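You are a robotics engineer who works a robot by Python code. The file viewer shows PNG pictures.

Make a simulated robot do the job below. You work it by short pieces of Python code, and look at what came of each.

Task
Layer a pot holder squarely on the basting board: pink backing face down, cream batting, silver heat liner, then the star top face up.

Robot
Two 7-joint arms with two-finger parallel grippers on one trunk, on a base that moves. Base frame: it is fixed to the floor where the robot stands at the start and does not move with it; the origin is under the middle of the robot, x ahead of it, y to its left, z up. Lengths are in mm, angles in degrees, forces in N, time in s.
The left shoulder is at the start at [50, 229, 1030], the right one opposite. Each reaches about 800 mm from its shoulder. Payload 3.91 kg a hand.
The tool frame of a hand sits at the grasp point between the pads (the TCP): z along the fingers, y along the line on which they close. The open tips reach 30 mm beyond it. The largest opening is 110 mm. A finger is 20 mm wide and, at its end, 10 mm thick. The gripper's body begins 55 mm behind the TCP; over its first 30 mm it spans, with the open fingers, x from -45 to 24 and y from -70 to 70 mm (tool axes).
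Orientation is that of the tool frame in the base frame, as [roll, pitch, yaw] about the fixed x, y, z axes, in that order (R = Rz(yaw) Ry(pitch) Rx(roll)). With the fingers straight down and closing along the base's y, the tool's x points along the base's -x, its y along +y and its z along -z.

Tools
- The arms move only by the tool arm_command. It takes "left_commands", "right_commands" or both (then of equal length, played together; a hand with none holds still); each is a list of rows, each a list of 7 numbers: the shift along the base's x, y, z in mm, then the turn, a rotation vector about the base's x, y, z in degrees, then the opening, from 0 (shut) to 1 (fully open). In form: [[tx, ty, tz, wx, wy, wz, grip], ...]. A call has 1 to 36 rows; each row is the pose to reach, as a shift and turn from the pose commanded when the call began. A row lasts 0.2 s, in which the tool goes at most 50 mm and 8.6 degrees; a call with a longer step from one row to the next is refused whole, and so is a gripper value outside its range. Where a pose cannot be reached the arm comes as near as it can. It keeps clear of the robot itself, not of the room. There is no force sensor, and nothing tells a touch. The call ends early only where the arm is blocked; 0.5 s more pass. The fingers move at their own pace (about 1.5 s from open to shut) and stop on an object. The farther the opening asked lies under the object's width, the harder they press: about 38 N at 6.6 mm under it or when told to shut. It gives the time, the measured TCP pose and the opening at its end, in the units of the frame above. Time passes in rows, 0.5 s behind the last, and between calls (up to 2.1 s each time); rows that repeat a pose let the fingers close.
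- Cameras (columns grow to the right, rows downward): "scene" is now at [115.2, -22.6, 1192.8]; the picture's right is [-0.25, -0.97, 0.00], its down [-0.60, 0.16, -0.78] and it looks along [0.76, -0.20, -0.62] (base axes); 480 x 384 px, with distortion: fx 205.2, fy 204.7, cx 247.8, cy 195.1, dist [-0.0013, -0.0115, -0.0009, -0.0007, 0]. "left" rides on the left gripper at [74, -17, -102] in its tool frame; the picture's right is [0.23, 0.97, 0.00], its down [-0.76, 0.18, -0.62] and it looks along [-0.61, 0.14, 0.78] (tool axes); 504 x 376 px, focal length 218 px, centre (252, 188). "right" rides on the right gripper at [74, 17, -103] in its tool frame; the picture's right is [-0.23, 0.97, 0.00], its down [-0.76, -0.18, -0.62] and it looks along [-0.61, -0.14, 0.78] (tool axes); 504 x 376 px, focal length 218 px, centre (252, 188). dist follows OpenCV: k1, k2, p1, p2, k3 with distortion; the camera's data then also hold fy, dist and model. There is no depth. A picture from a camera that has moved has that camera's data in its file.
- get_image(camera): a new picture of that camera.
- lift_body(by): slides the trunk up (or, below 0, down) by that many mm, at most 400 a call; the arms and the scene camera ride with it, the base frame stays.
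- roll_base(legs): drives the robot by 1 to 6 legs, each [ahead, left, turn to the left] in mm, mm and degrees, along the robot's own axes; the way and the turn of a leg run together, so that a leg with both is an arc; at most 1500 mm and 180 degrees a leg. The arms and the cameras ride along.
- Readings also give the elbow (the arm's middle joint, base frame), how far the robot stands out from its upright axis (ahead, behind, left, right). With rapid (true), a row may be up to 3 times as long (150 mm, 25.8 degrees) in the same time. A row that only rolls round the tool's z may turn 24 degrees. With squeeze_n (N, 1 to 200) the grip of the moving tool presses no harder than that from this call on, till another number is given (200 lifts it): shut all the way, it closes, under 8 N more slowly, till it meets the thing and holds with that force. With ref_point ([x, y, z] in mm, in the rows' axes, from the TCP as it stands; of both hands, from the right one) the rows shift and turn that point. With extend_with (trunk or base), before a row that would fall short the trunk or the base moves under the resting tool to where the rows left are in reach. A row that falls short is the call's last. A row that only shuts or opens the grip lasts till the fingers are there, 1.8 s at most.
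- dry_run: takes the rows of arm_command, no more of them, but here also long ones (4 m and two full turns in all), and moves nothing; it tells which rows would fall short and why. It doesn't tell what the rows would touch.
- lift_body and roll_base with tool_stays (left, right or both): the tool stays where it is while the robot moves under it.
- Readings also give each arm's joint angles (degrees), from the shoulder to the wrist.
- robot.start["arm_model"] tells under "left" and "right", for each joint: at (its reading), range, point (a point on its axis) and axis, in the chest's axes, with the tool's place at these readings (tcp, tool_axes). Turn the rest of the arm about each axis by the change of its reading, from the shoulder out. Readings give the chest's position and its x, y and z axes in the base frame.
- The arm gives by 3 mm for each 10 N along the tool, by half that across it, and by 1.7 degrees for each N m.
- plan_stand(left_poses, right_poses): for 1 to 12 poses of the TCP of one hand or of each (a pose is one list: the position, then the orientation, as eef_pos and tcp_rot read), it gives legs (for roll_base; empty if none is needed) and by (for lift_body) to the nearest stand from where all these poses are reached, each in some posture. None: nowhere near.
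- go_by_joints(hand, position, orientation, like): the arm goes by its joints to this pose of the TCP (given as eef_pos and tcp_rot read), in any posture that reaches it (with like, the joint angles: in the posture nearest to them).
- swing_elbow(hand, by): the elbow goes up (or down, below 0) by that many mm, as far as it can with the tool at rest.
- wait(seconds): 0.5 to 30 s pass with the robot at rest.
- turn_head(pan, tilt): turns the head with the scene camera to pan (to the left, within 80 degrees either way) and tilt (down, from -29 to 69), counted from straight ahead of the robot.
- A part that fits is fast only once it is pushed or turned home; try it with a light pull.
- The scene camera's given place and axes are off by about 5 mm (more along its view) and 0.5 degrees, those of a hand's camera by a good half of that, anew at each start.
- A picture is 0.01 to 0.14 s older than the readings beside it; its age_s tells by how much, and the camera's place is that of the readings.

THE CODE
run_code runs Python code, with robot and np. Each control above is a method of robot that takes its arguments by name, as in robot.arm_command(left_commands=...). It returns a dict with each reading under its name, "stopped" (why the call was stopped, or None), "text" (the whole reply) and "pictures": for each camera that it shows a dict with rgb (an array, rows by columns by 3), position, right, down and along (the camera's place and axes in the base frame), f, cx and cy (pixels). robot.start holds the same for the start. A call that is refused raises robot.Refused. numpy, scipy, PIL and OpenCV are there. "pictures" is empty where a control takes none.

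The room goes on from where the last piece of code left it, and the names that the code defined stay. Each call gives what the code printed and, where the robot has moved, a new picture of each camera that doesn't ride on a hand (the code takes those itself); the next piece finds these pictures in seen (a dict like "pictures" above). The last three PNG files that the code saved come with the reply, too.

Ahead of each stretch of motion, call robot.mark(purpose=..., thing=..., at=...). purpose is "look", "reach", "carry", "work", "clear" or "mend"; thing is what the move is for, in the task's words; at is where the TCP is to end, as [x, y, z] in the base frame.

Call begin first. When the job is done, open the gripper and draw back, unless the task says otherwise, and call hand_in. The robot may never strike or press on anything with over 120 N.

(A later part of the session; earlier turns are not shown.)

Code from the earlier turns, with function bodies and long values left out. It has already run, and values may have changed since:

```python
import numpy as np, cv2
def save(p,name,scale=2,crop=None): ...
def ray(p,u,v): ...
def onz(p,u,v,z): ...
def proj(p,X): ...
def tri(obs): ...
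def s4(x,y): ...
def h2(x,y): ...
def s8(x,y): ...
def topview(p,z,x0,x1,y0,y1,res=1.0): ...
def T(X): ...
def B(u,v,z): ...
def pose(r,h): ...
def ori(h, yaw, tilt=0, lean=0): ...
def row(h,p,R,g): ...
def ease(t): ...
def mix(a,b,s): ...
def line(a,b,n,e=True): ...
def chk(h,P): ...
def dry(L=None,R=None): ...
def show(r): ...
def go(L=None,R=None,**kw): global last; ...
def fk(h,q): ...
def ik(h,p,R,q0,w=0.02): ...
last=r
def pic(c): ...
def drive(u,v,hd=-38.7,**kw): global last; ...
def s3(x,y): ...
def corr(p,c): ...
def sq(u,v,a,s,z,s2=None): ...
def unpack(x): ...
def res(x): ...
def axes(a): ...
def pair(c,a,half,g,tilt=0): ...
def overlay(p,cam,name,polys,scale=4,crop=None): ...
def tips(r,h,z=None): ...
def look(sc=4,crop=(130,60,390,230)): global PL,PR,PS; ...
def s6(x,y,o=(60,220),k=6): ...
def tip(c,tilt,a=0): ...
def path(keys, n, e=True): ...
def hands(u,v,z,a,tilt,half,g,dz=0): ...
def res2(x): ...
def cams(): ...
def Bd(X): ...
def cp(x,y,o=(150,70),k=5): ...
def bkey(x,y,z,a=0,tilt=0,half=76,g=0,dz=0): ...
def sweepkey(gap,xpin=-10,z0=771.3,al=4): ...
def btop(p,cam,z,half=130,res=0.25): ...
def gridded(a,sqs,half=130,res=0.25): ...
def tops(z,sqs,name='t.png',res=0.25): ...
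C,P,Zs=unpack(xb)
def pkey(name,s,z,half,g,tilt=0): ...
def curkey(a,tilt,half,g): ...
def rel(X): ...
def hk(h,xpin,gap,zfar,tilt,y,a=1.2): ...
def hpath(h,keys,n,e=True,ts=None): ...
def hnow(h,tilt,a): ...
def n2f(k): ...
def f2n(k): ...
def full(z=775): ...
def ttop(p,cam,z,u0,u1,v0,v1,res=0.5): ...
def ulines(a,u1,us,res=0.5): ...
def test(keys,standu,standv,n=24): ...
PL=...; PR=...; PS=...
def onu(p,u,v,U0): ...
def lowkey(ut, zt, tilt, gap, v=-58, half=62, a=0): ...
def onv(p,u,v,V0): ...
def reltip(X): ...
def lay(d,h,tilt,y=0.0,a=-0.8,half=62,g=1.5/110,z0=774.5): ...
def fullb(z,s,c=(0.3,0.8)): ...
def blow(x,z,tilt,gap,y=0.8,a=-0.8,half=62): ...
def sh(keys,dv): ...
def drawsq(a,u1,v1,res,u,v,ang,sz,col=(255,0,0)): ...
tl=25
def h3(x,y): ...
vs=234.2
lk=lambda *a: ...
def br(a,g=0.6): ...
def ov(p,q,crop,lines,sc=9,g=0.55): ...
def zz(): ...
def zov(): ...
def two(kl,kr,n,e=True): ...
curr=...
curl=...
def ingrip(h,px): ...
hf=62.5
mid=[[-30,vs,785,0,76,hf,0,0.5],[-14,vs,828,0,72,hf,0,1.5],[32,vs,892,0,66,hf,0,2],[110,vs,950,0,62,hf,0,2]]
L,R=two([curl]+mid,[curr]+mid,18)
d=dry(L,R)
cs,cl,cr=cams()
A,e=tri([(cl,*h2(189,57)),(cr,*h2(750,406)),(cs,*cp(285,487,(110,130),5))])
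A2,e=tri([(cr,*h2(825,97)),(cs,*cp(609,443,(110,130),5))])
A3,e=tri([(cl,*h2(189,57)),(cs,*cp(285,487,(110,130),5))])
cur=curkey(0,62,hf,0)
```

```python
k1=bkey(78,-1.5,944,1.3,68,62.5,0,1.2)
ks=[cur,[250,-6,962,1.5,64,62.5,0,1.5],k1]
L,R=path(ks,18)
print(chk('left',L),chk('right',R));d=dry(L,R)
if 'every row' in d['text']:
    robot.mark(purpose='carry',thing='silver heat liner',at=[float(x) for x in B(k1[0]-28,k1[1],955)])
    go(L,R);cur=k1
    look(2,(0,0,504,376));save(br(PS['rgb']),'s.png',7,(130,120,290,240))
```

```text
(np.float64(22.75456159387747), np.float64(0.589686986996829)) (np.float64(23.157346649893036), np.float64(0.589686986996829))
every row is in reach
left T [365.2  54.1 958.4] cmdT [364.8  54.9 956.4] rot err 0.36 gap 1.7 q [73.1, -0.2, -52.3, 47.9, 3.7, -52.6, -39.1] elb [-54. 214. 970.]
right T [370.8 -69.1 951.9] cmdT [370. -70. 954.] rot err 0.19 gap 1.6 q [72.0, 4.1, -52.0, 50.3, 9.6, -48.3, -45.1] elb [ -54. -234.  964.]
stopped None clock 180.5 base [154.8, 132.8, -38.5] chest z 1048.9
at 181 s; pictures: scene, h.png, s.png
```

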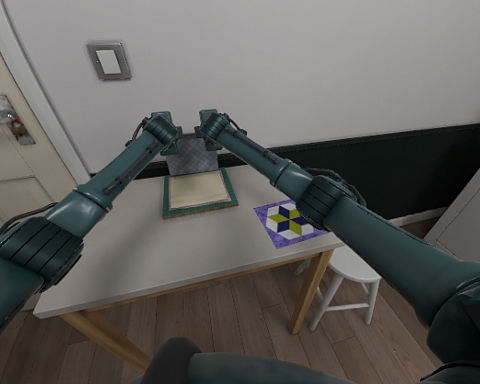

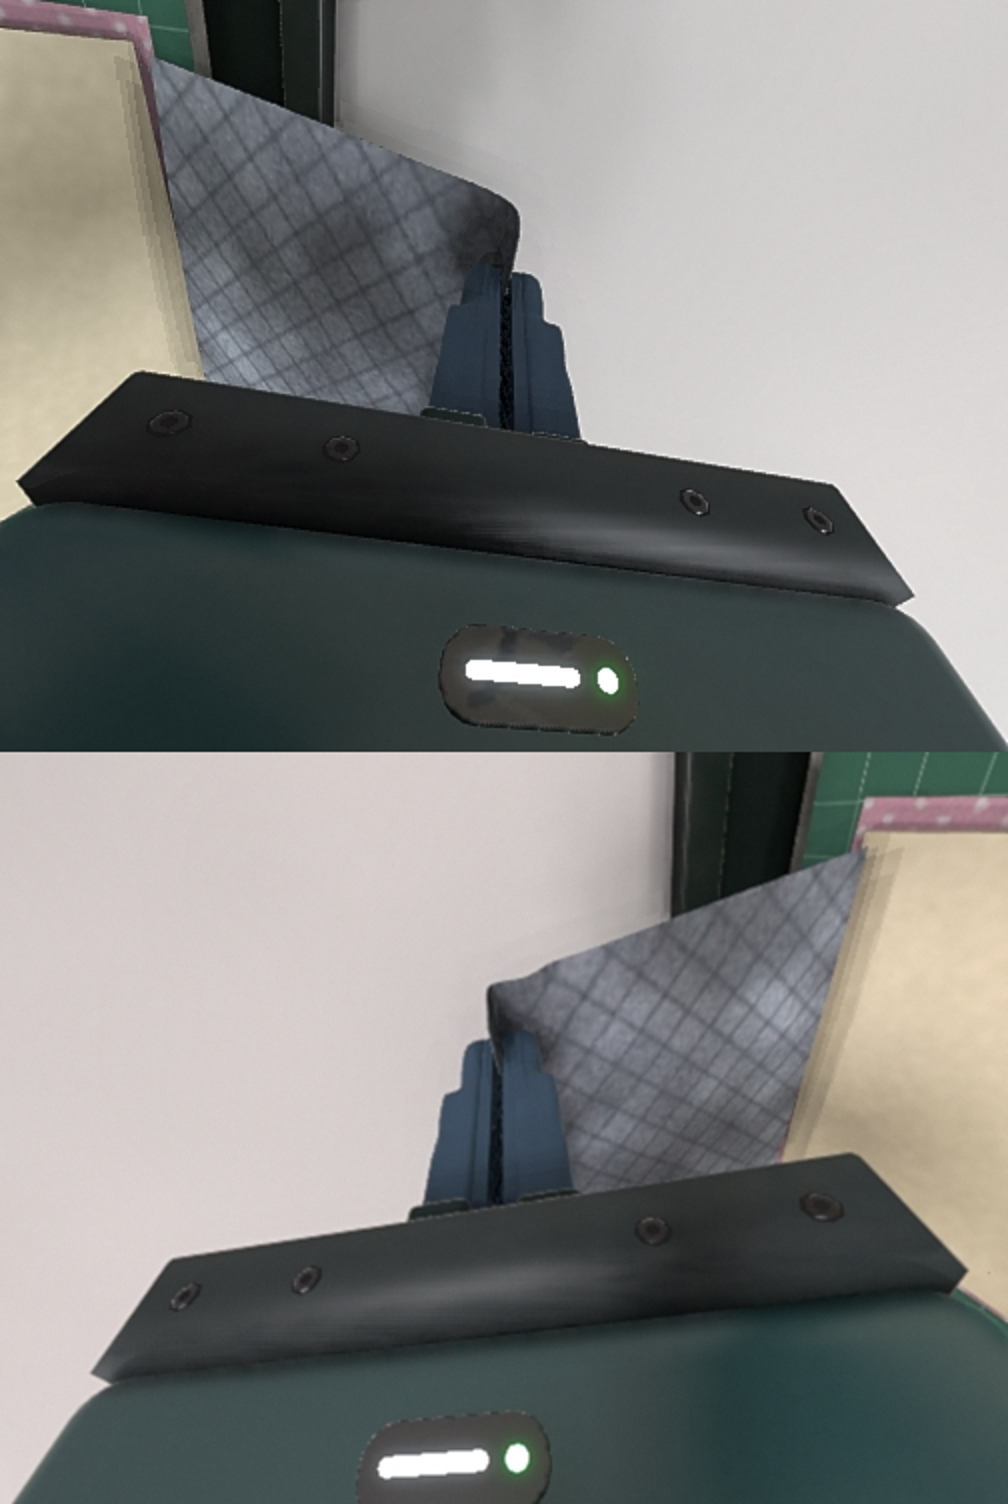

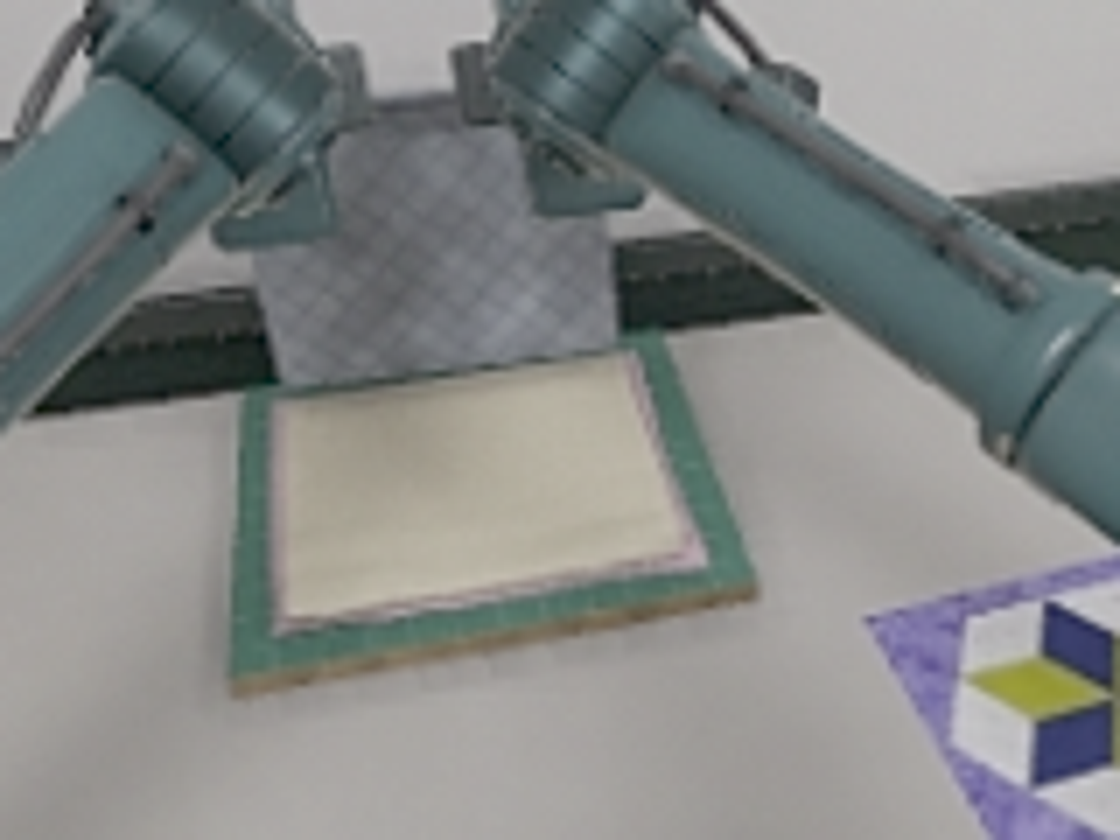

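```python
a=np.concatenate([br(PL['rgb'],.8)[0:60,45:115],br(PR['rgb'],.8)[10:70,400:470]],1);save(a,'z.png',11)
b=br(PR['rgb'],.8)[170:215,365:420];save(b,'y.png',11)
cs,cl,cr=cams()
A,e=tri([(cl,*h2(154,58)),(cs,*cp(283,388,(130,120),7))]);print(Bd(A).round(1),np.round(e,1))
A2,e=tri([(cr,*h2(867,97)),(cs,*cp(617,345,(130,120),7))]);print(Bd(A2).round(1),np.round(e,1),np.linalg.norm(A-A2))
print('batting',Bd(onz(cl,*h2(134,42),776.3)).round(1),Bd(onz(cr,*h2(864,833-752),776.3)).round(1))
print('batting scene',[Bd(onz(cs,*cp(x,y,(130,120),7),776.3)).round(1) for x,y in[(289,403),(626,352),(286,618),(686,548)]])
for h in('left','right'): print(Bd(np.mean(tips(last,h),(0,1))).round(1))
```

```text
[ 86.6  91.2 788.9] [1. 1.]
[ 77.7 -86.7 789.5] [1.3 1.3] 178.04813646895516
batting [ 89.9  92.6 776.3] [ 88.3 -89.4 776.3]
batting scene [array([ 90.1,  91.6, 776.3]), array([ 91.9, -91.8, 776.3]), array([-88. ,  92.5, 776.3]), array([-88.7, -89. , 776.3])]
[ 76.9  60.  947.1]
[ 80.3 -63.  940.6]
at 181 s; pictures: z.png, y.png
```

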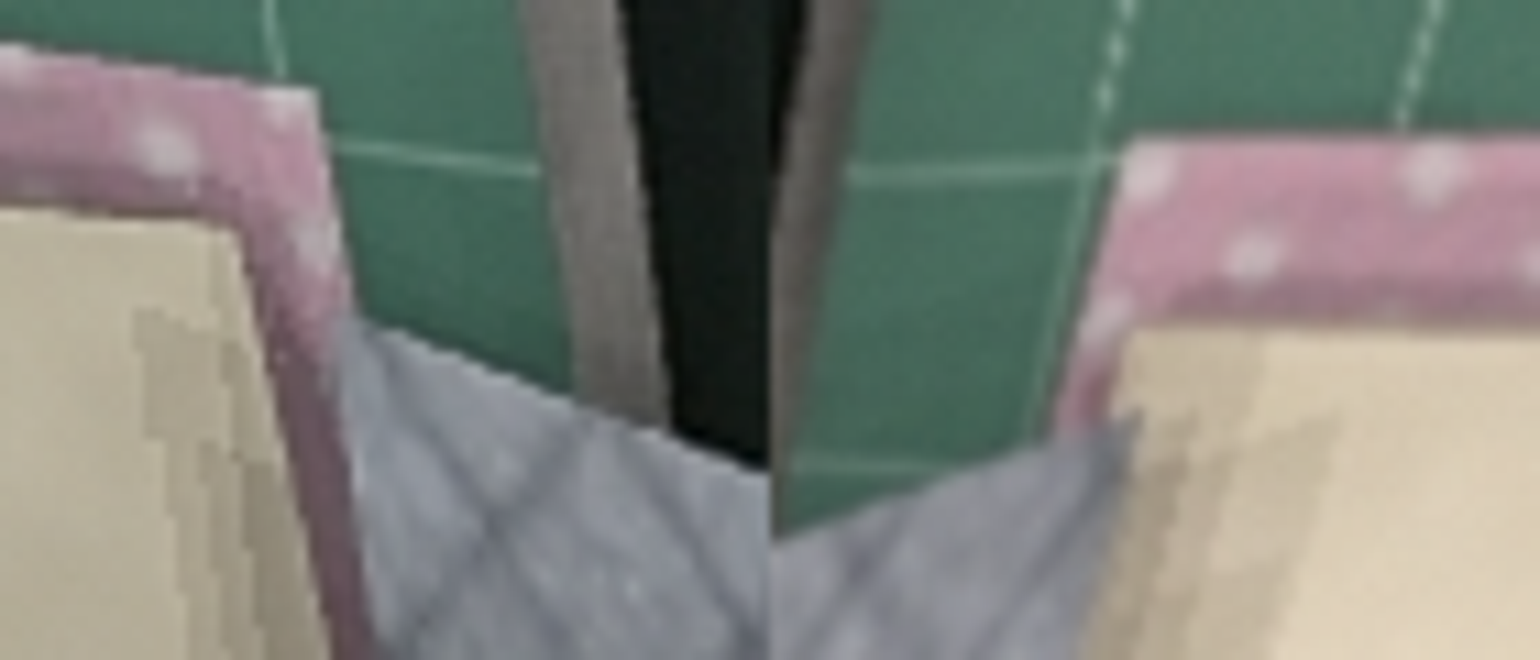

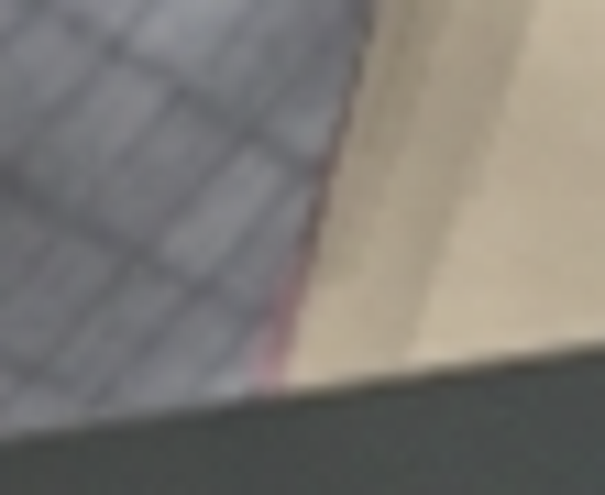

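```python
def ly(d,h,tilt,a,dz,y=-2.0,x0=80.0,z0=777,half=62.5): return bkey(x0-d,y,z0+h,a,tilt,half,0,dz)
ks=[cur,ly(0,160,68,3.6,.6),ly(2,154,68,3.6,.6),ly(9,151,68,3.6,.6),ly(24,141,67,3.3,.6),ly(54,113,64,2.6,.6),ly(87,81,60,2,.5),ly(114,52,56,1.5,.3),ly(134,29,53,1.2,0),ly(146,14,52,1.2,0)]
L,R=path(ks,30)
print(chk('left',L),chk('right',R));d=dry(L,R)
if 'every row' in d['text']:
    robot.mark(purpose='carry',thing='silver heat liner',at=[float(x) for x in B(ks[-1][0]-24,ks[-1][1],809)])
    go(L,R);cur=ks[-1]
    fullb(777.5,177,(0,1.3))
    for h in('left','right'): print(Bd(np.mean(tips(last,h),(0,1))).round(1))
```

```text
(np.float64(10.191307567977965), np.float64(1.0471468124053325)) (np.float64(10.372879256950498), np.float64(1.0471468124053323))
every row is in reach
left T [224.8  49.9 809. ] cmdT [225.1  51.9 809.5] rot err 0.35 gap 1.7 q [51.3, 11.6, -56.7, 83.3, 5.0, -74.4, -33.1] elb [-108.  276.  864.]
right T [229.1 -73.  808.6] cmdT [230.1 -73.  809.5] rot err 0.28 gap 1.6 q [50.8, 16.9, -55.7, 85.9, 9.8, -70.0, -37.3] elb [-116. -303.  864.]
stopped None clock 187.1 base [154.8, 132.8, -38.5] chest z 1047.6
[-67.6  58.4 790.6]
[-65.6 -64.4 790.2]
at 187 s; pictures: scene, h.png, t.png
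```

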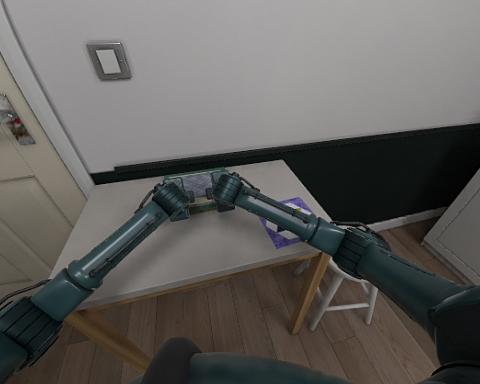

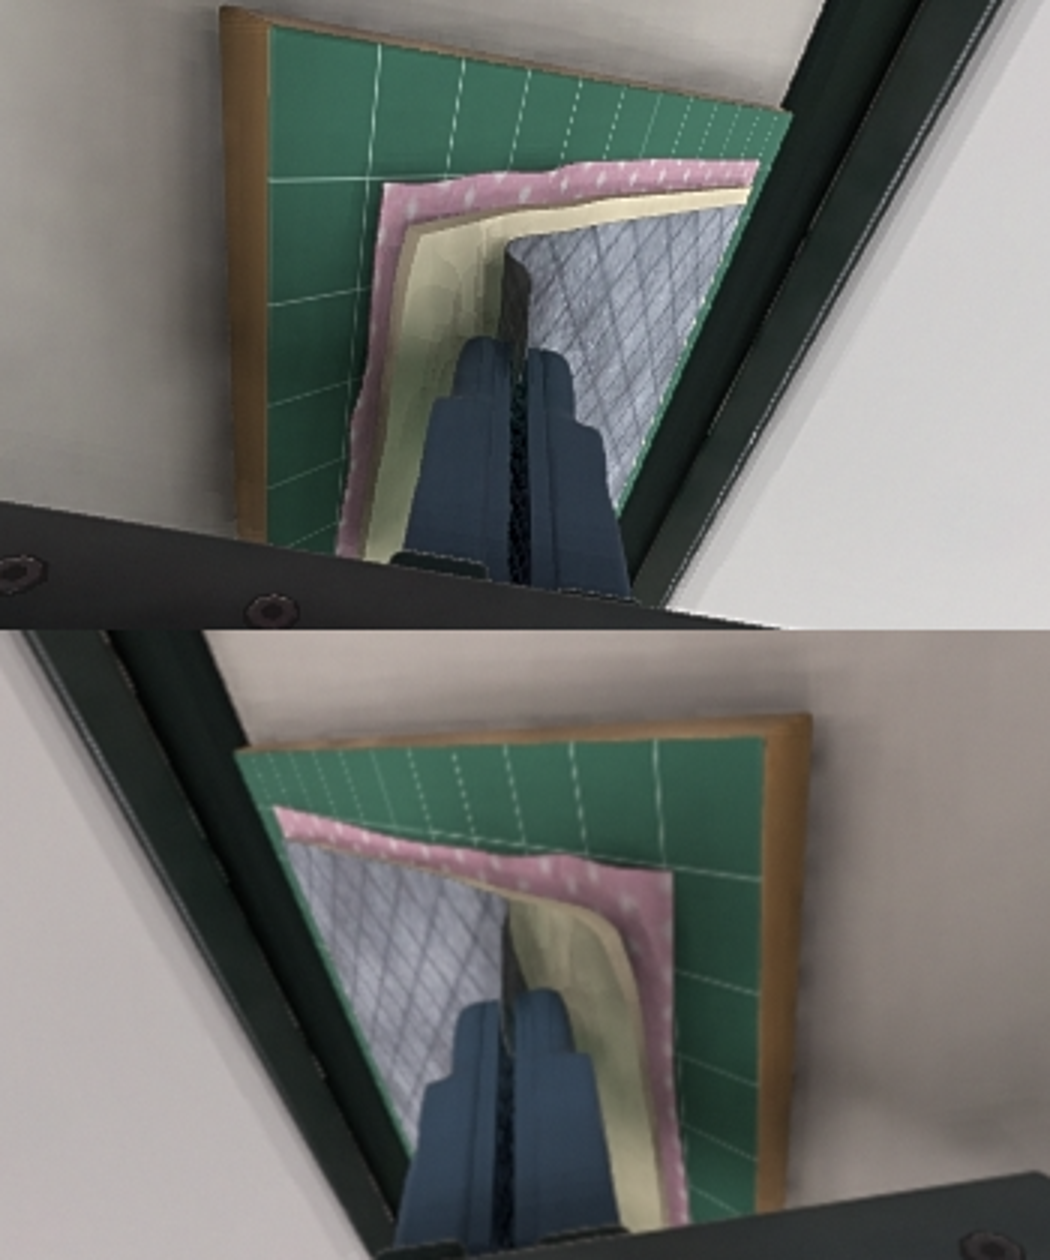

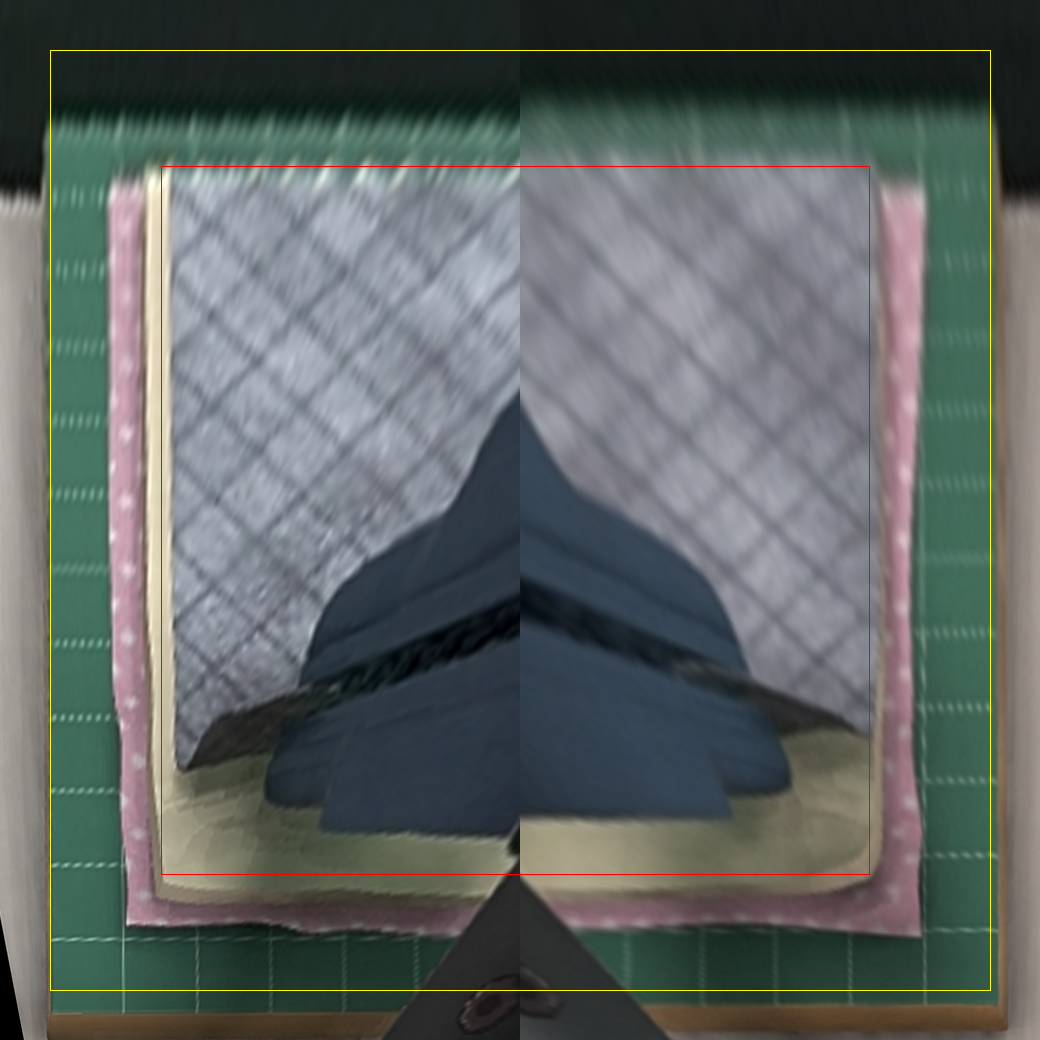

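```python
a=btop(PS,'scene',777.5);save(gridded(br(a,.7),[(0,0,235,(255,255,0)),(0,1.3,177,(255,0,0))]),'t.png',1)
a=np.concatenate([br(PL['rgb'],.8)[60:130,230:350],br(PR['rgb'],.8)[65:135,150:270]],0);save(a,'z.png',9)
```

```text
at 187 s; pictures: t.png, z.png
```

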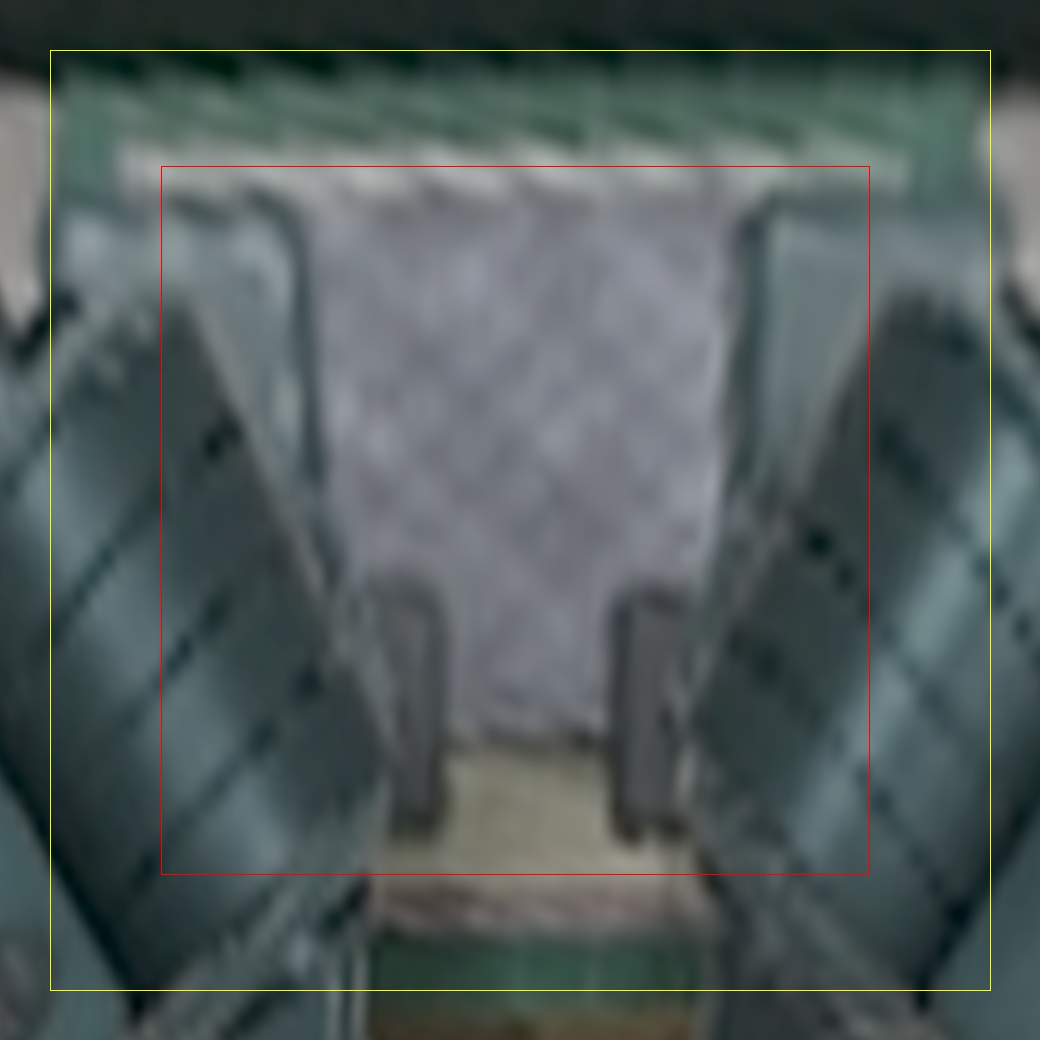

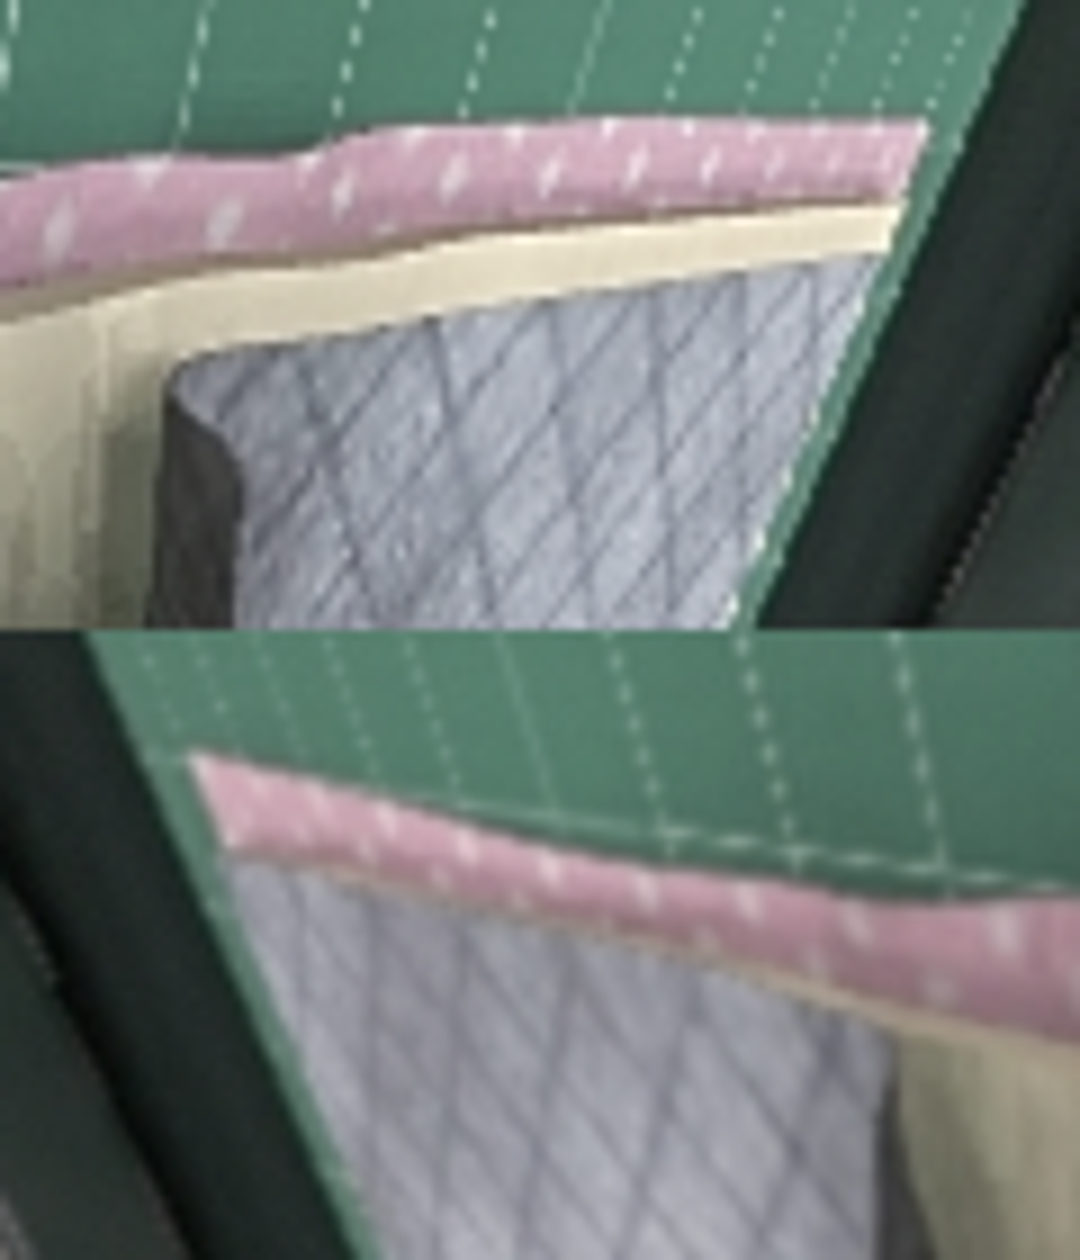

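```python
bl=lambda x,z,t,g:blow(x,z,t,g,y=-1.5,a=1.2,half=62.5)
ks=[cur,bl(-70,790,52,6),bl(-75,790,52,22),bl(-90,790.5,52,32),bl(-108,793,51,36),bl(-116,815,44,36),bl(-105,848,32,36)]
L,R=path(ks,18)
print(chk('left',L),chk('right',R),[round(x[2]*110) for x in L]);d=dry(L,R)
if 'every row' in d['text']:
    robot.mark(purpose='clear',thing='silver heat liner',at=[float(x) for x in B(ks[-1][0]-16,ks[-1][1],883)])
    go(L,R);cur=ks[-1]
    fullb(777.5,177,(0,1.3))
```

```text
(np.float64(9.772858141034959), np.float64(2.9805830082122178)) (np.float64(9.772858141034957), np.float64(2.9805830082122178)) [2, 6, 14, 23, 29, 33, 35, 36, 36, 36, 36, 36, 36, 36, 36, 36, 36, 36]
every row is in reach
left T [209.4  51.5 884. ] cmdT [209.1  52.3 883. ] rot err 0.13 gap 35.9 q [62.6, 6.5, -47.2, 78.5, 25.4, -96.4, -44.2] elb [-74. 250. 918.]
right T [214.4 -72.5 883.2] cmdT [214.1 -72.6 883. ] rot err 0.45 gap 36.2 q [63.0, 12.1, -48.3, 80.8, 31.3, -93.0, -47.9] elb [ -74. -277.  918.]
stopped None clock 191.4 base [154.8, 132.8, -38.5] chest z 1047.6
at 191 s; pictures: scene, h.png, t.png
```

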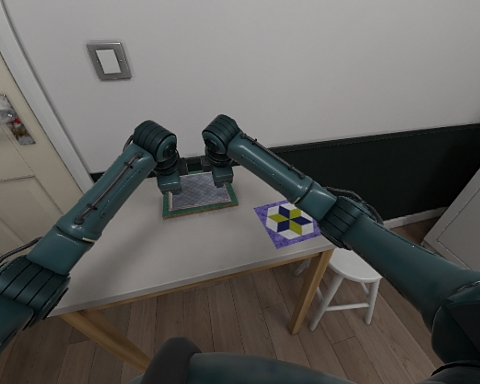

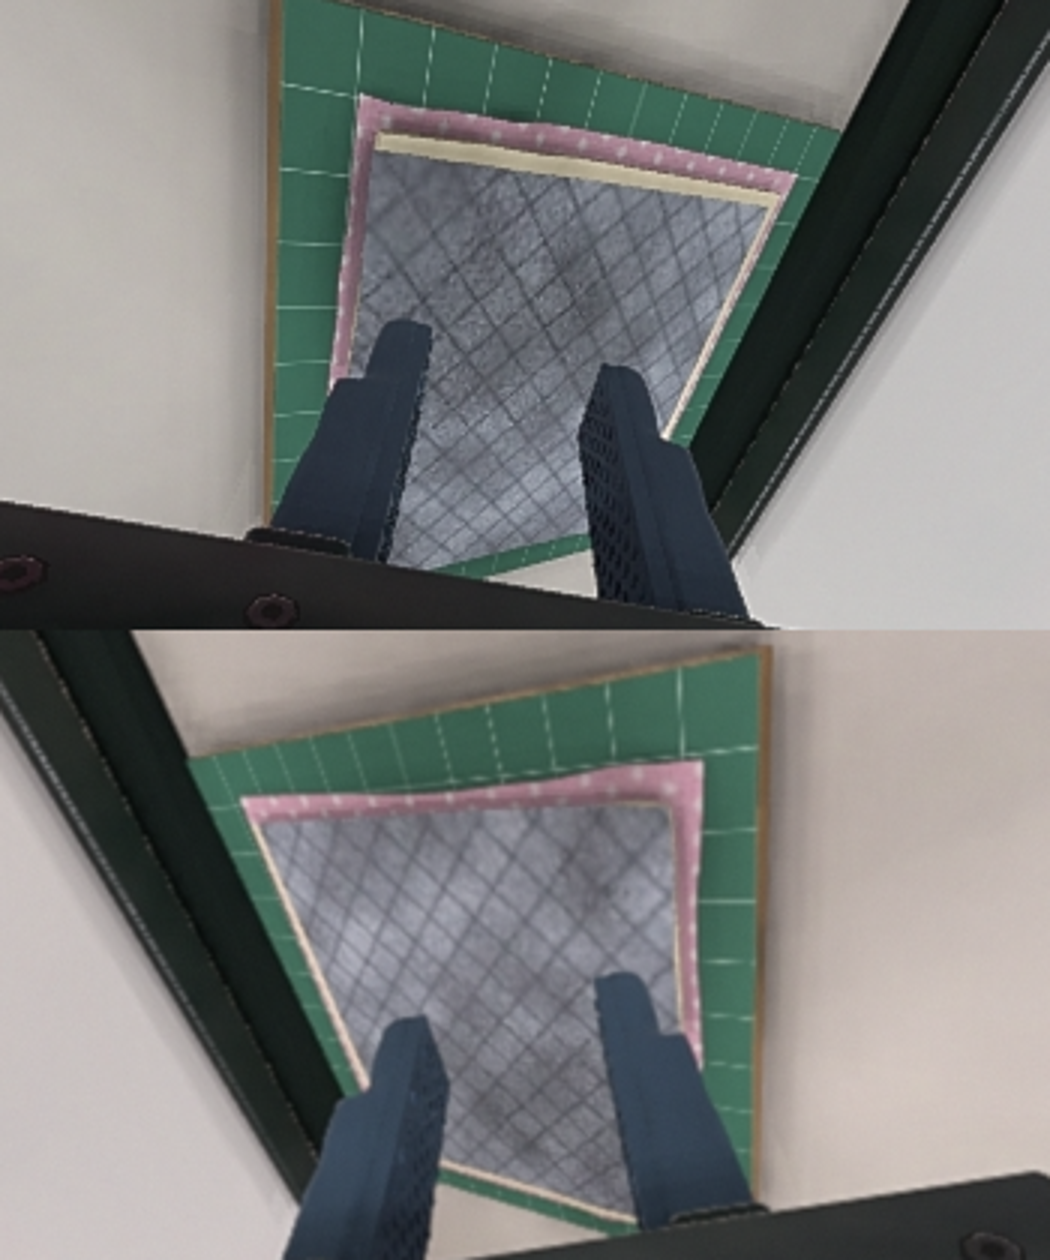

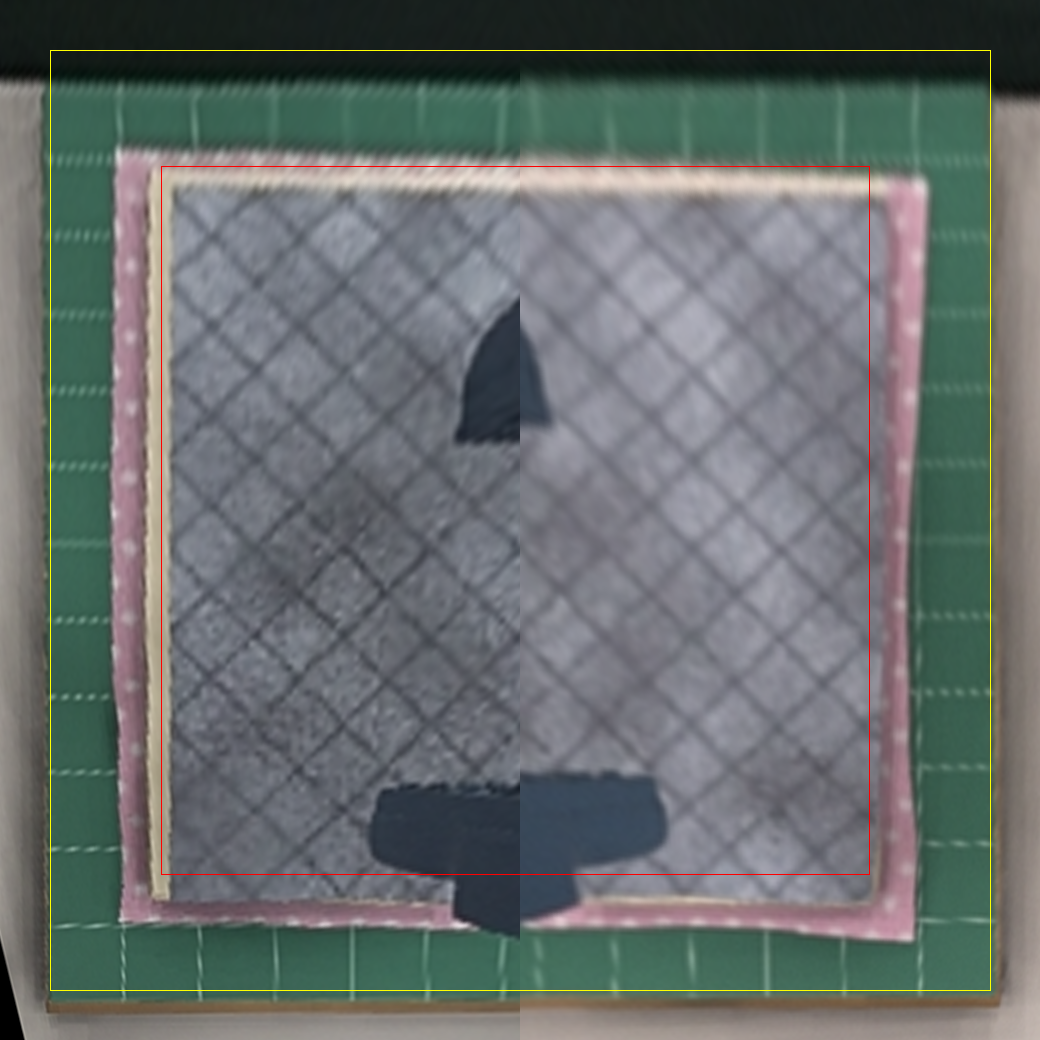

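```python
robot.mark(purpose='reach',thing='star top',at=[float(x) for x in B(210,-266,883)])
drive(-409,-259)
cur=curkey(2.3,32,62.5,36/110);print(np.round(cur,1))
look(2,(0,0,504,376))
a=ttop(PL,'left',760.7,-30,220,-390,-140,0.3);b=ttop(PR,'right',760.7,-30,220,-390,-140,0.3)
for x in(a,b): drawsq(x,220,-140,0.3,*P['star']);ulines(x,220,[-15],0.3)
save(np.concatenate([a,b],1),'t.png',1)
```

```text
leg [-3.2124832391752993, -258.7411854043351, -0.20000000000000284]
left T [ 206.9 -208.8  883.7] cmdT [ 206.9 -208.8  883.7] rot err 0.0 gap 35.9 q [62.6, 6.5, -47.2, 78.5, 25.4, -96.4, -44.2] elb [-77. -11. 917.]
right T [ 211.2 -332.6  882.3] cmdT [ 211.2 -332.6  882.3] rot err 0.0 gap 36.2 q [63.2, 12.0, -48.5, 80.6, 31.2, -93.3, -48.0] elb [ -80. -539.  922.]
stopped None clock 194.3 base [-4.1, -65.6, -38.7] chest z 1047.2
base T [-406.2 -254.4    0. ] -38.7
[ 2.249e+02 -2.707e+02  8.576e+02  2.300e+00  3.200e+01  6.250e+01
  3.000e-01  0.000e+00]
at 194 s; pictures: scene, h.png, t.png
```

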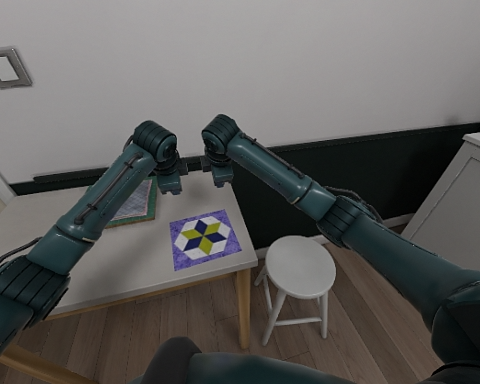

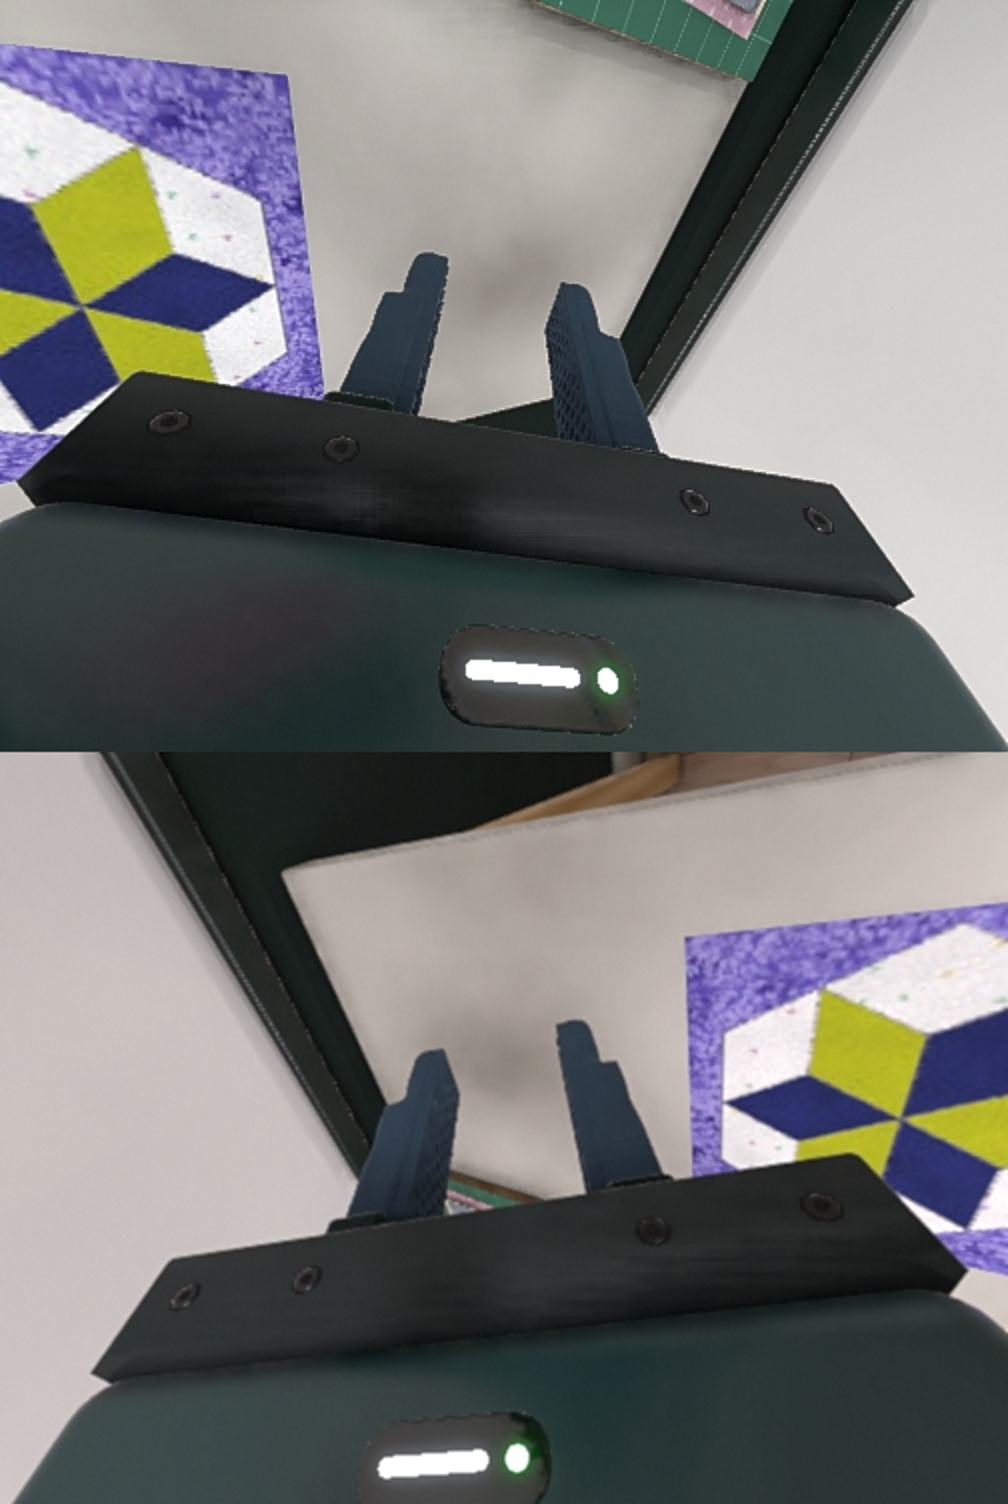

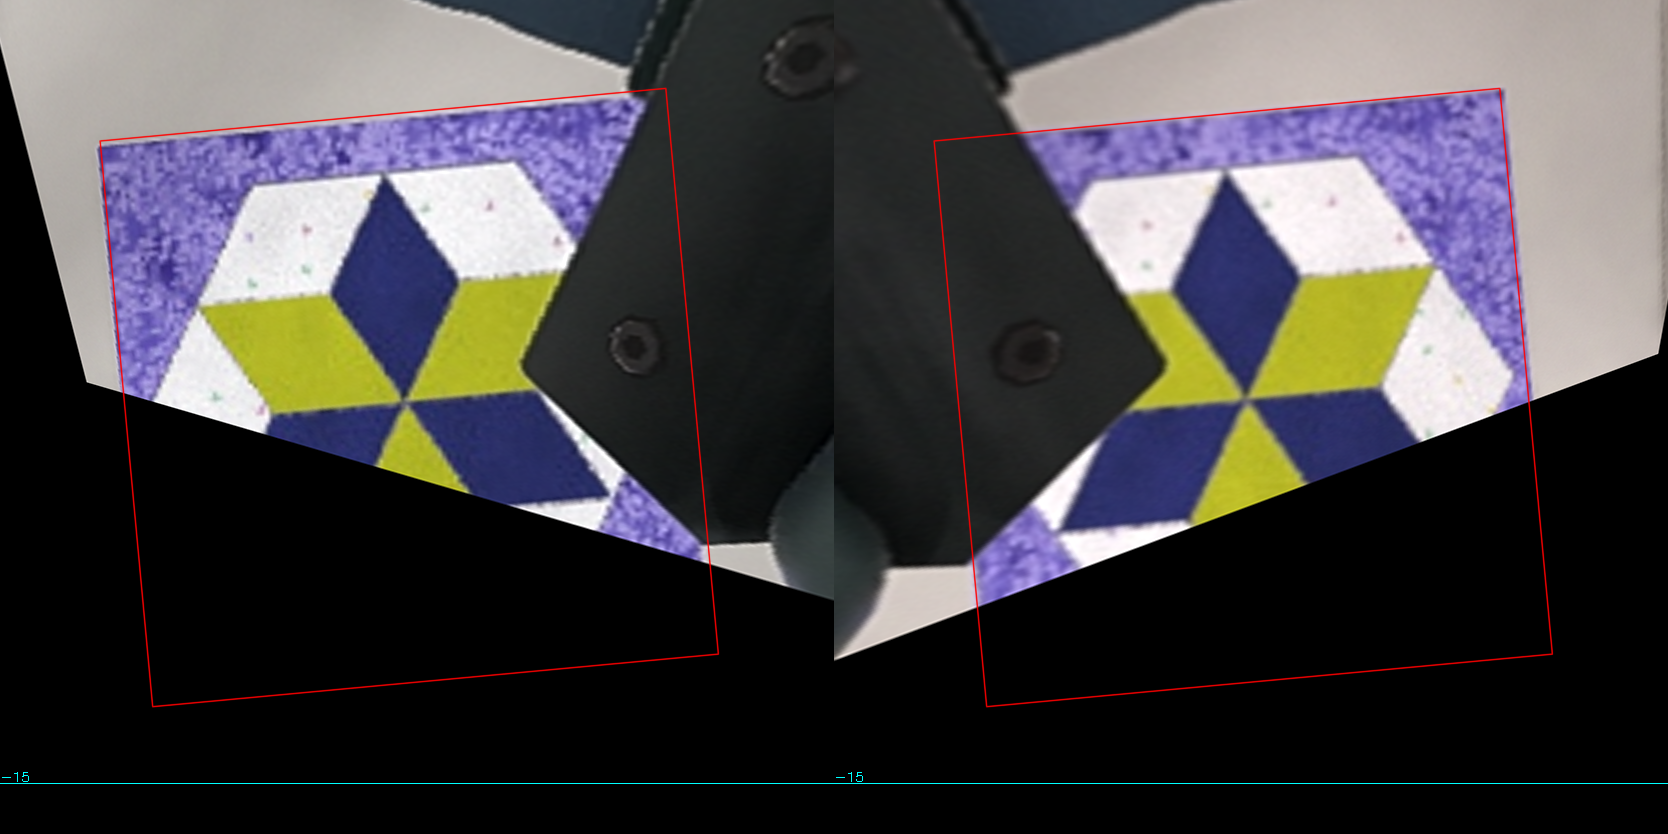

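```python
P['star'][0]=99.7
hs=59;vs=-262.5
k0=pkey('star',50,761.7,hs,0,tl)
robot.mark(purpose='reach',thing='star top',at=[float(x) for x in B(k0[0]-13,k0[1],789)])
L,R=path([cur,pkey('star',75,812,hs,0.03,26),pkey('star',51,774,hs,0,tl),k0],12)
print(chk('left',L),chk('right',R));d=dry(L,R)
if 'every row' in d['text']:
    go(L,R);cur=k0
    k1=[12,vs,761.7,0,tl,hs,0,0]
    robot.mark(purpose='work',thing='star top',at=[float(x) for x in B(-1,vs,789)])
    L,R=path([cur,k1],8);go(L,R);cur=k1
    look(3,(80,20,430,230));save(br(PS['rgb']),'s.png',6,(130,200,300,330))
```

```text
(np.float64(24.007932711359846), np.float64(1.1624679837286733)) (np.float64(23.035422998458277), np.float64(1.1624679837286733))
every row is in reach
left T [  47.2 -208.7  791.9] cmdT [  46.5 -208.3  788.9] rot err 0.67 gap 0.1 q [41.8, 13.8, -53.4, 110.2, 21.0, -109.9, -27.0] elb [-144.   28.  826.]
right T [  57.4 -326.5  791.8] cmdT [  57.5 -325.8  788.9] rot err 0.32 gap 0.1 q [44.0, 20.7, -53.8, 111.4, 29.4, -102.4, -35.4] elb [-145. -580.  846.]
stopped None clock 196.9 base [-4.2, -65.8, -38.7] chest z 1047.5
left T [ 1.000e-01 -2.043e+02  7.918e+02] cmdT [-7.000e-01 -2.035e+02  7.889e+02] rot err 0.85 gap 0.1 q [37.9, 17.3, -55.0, 120.9, 21.5, -112.1, -26.7] elb [-160.   46.  816.]
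right T [-3.000e-01 -3.233e+02  7.915e+02] cmdT [-7.000e-01 -3.215e+02  7.889e+02] rot err 0.77 gap 0.1 q [39.6, 20.2, -56.4, 121.8, 24.5, -110.8, -24.8] elb [-158. -576.  827.]
stopped None clock 198.9 base [-4.2, -65.8, -38.7] chest z 1047.3
at 199 s; pictures: scene, h.png, s.png
```

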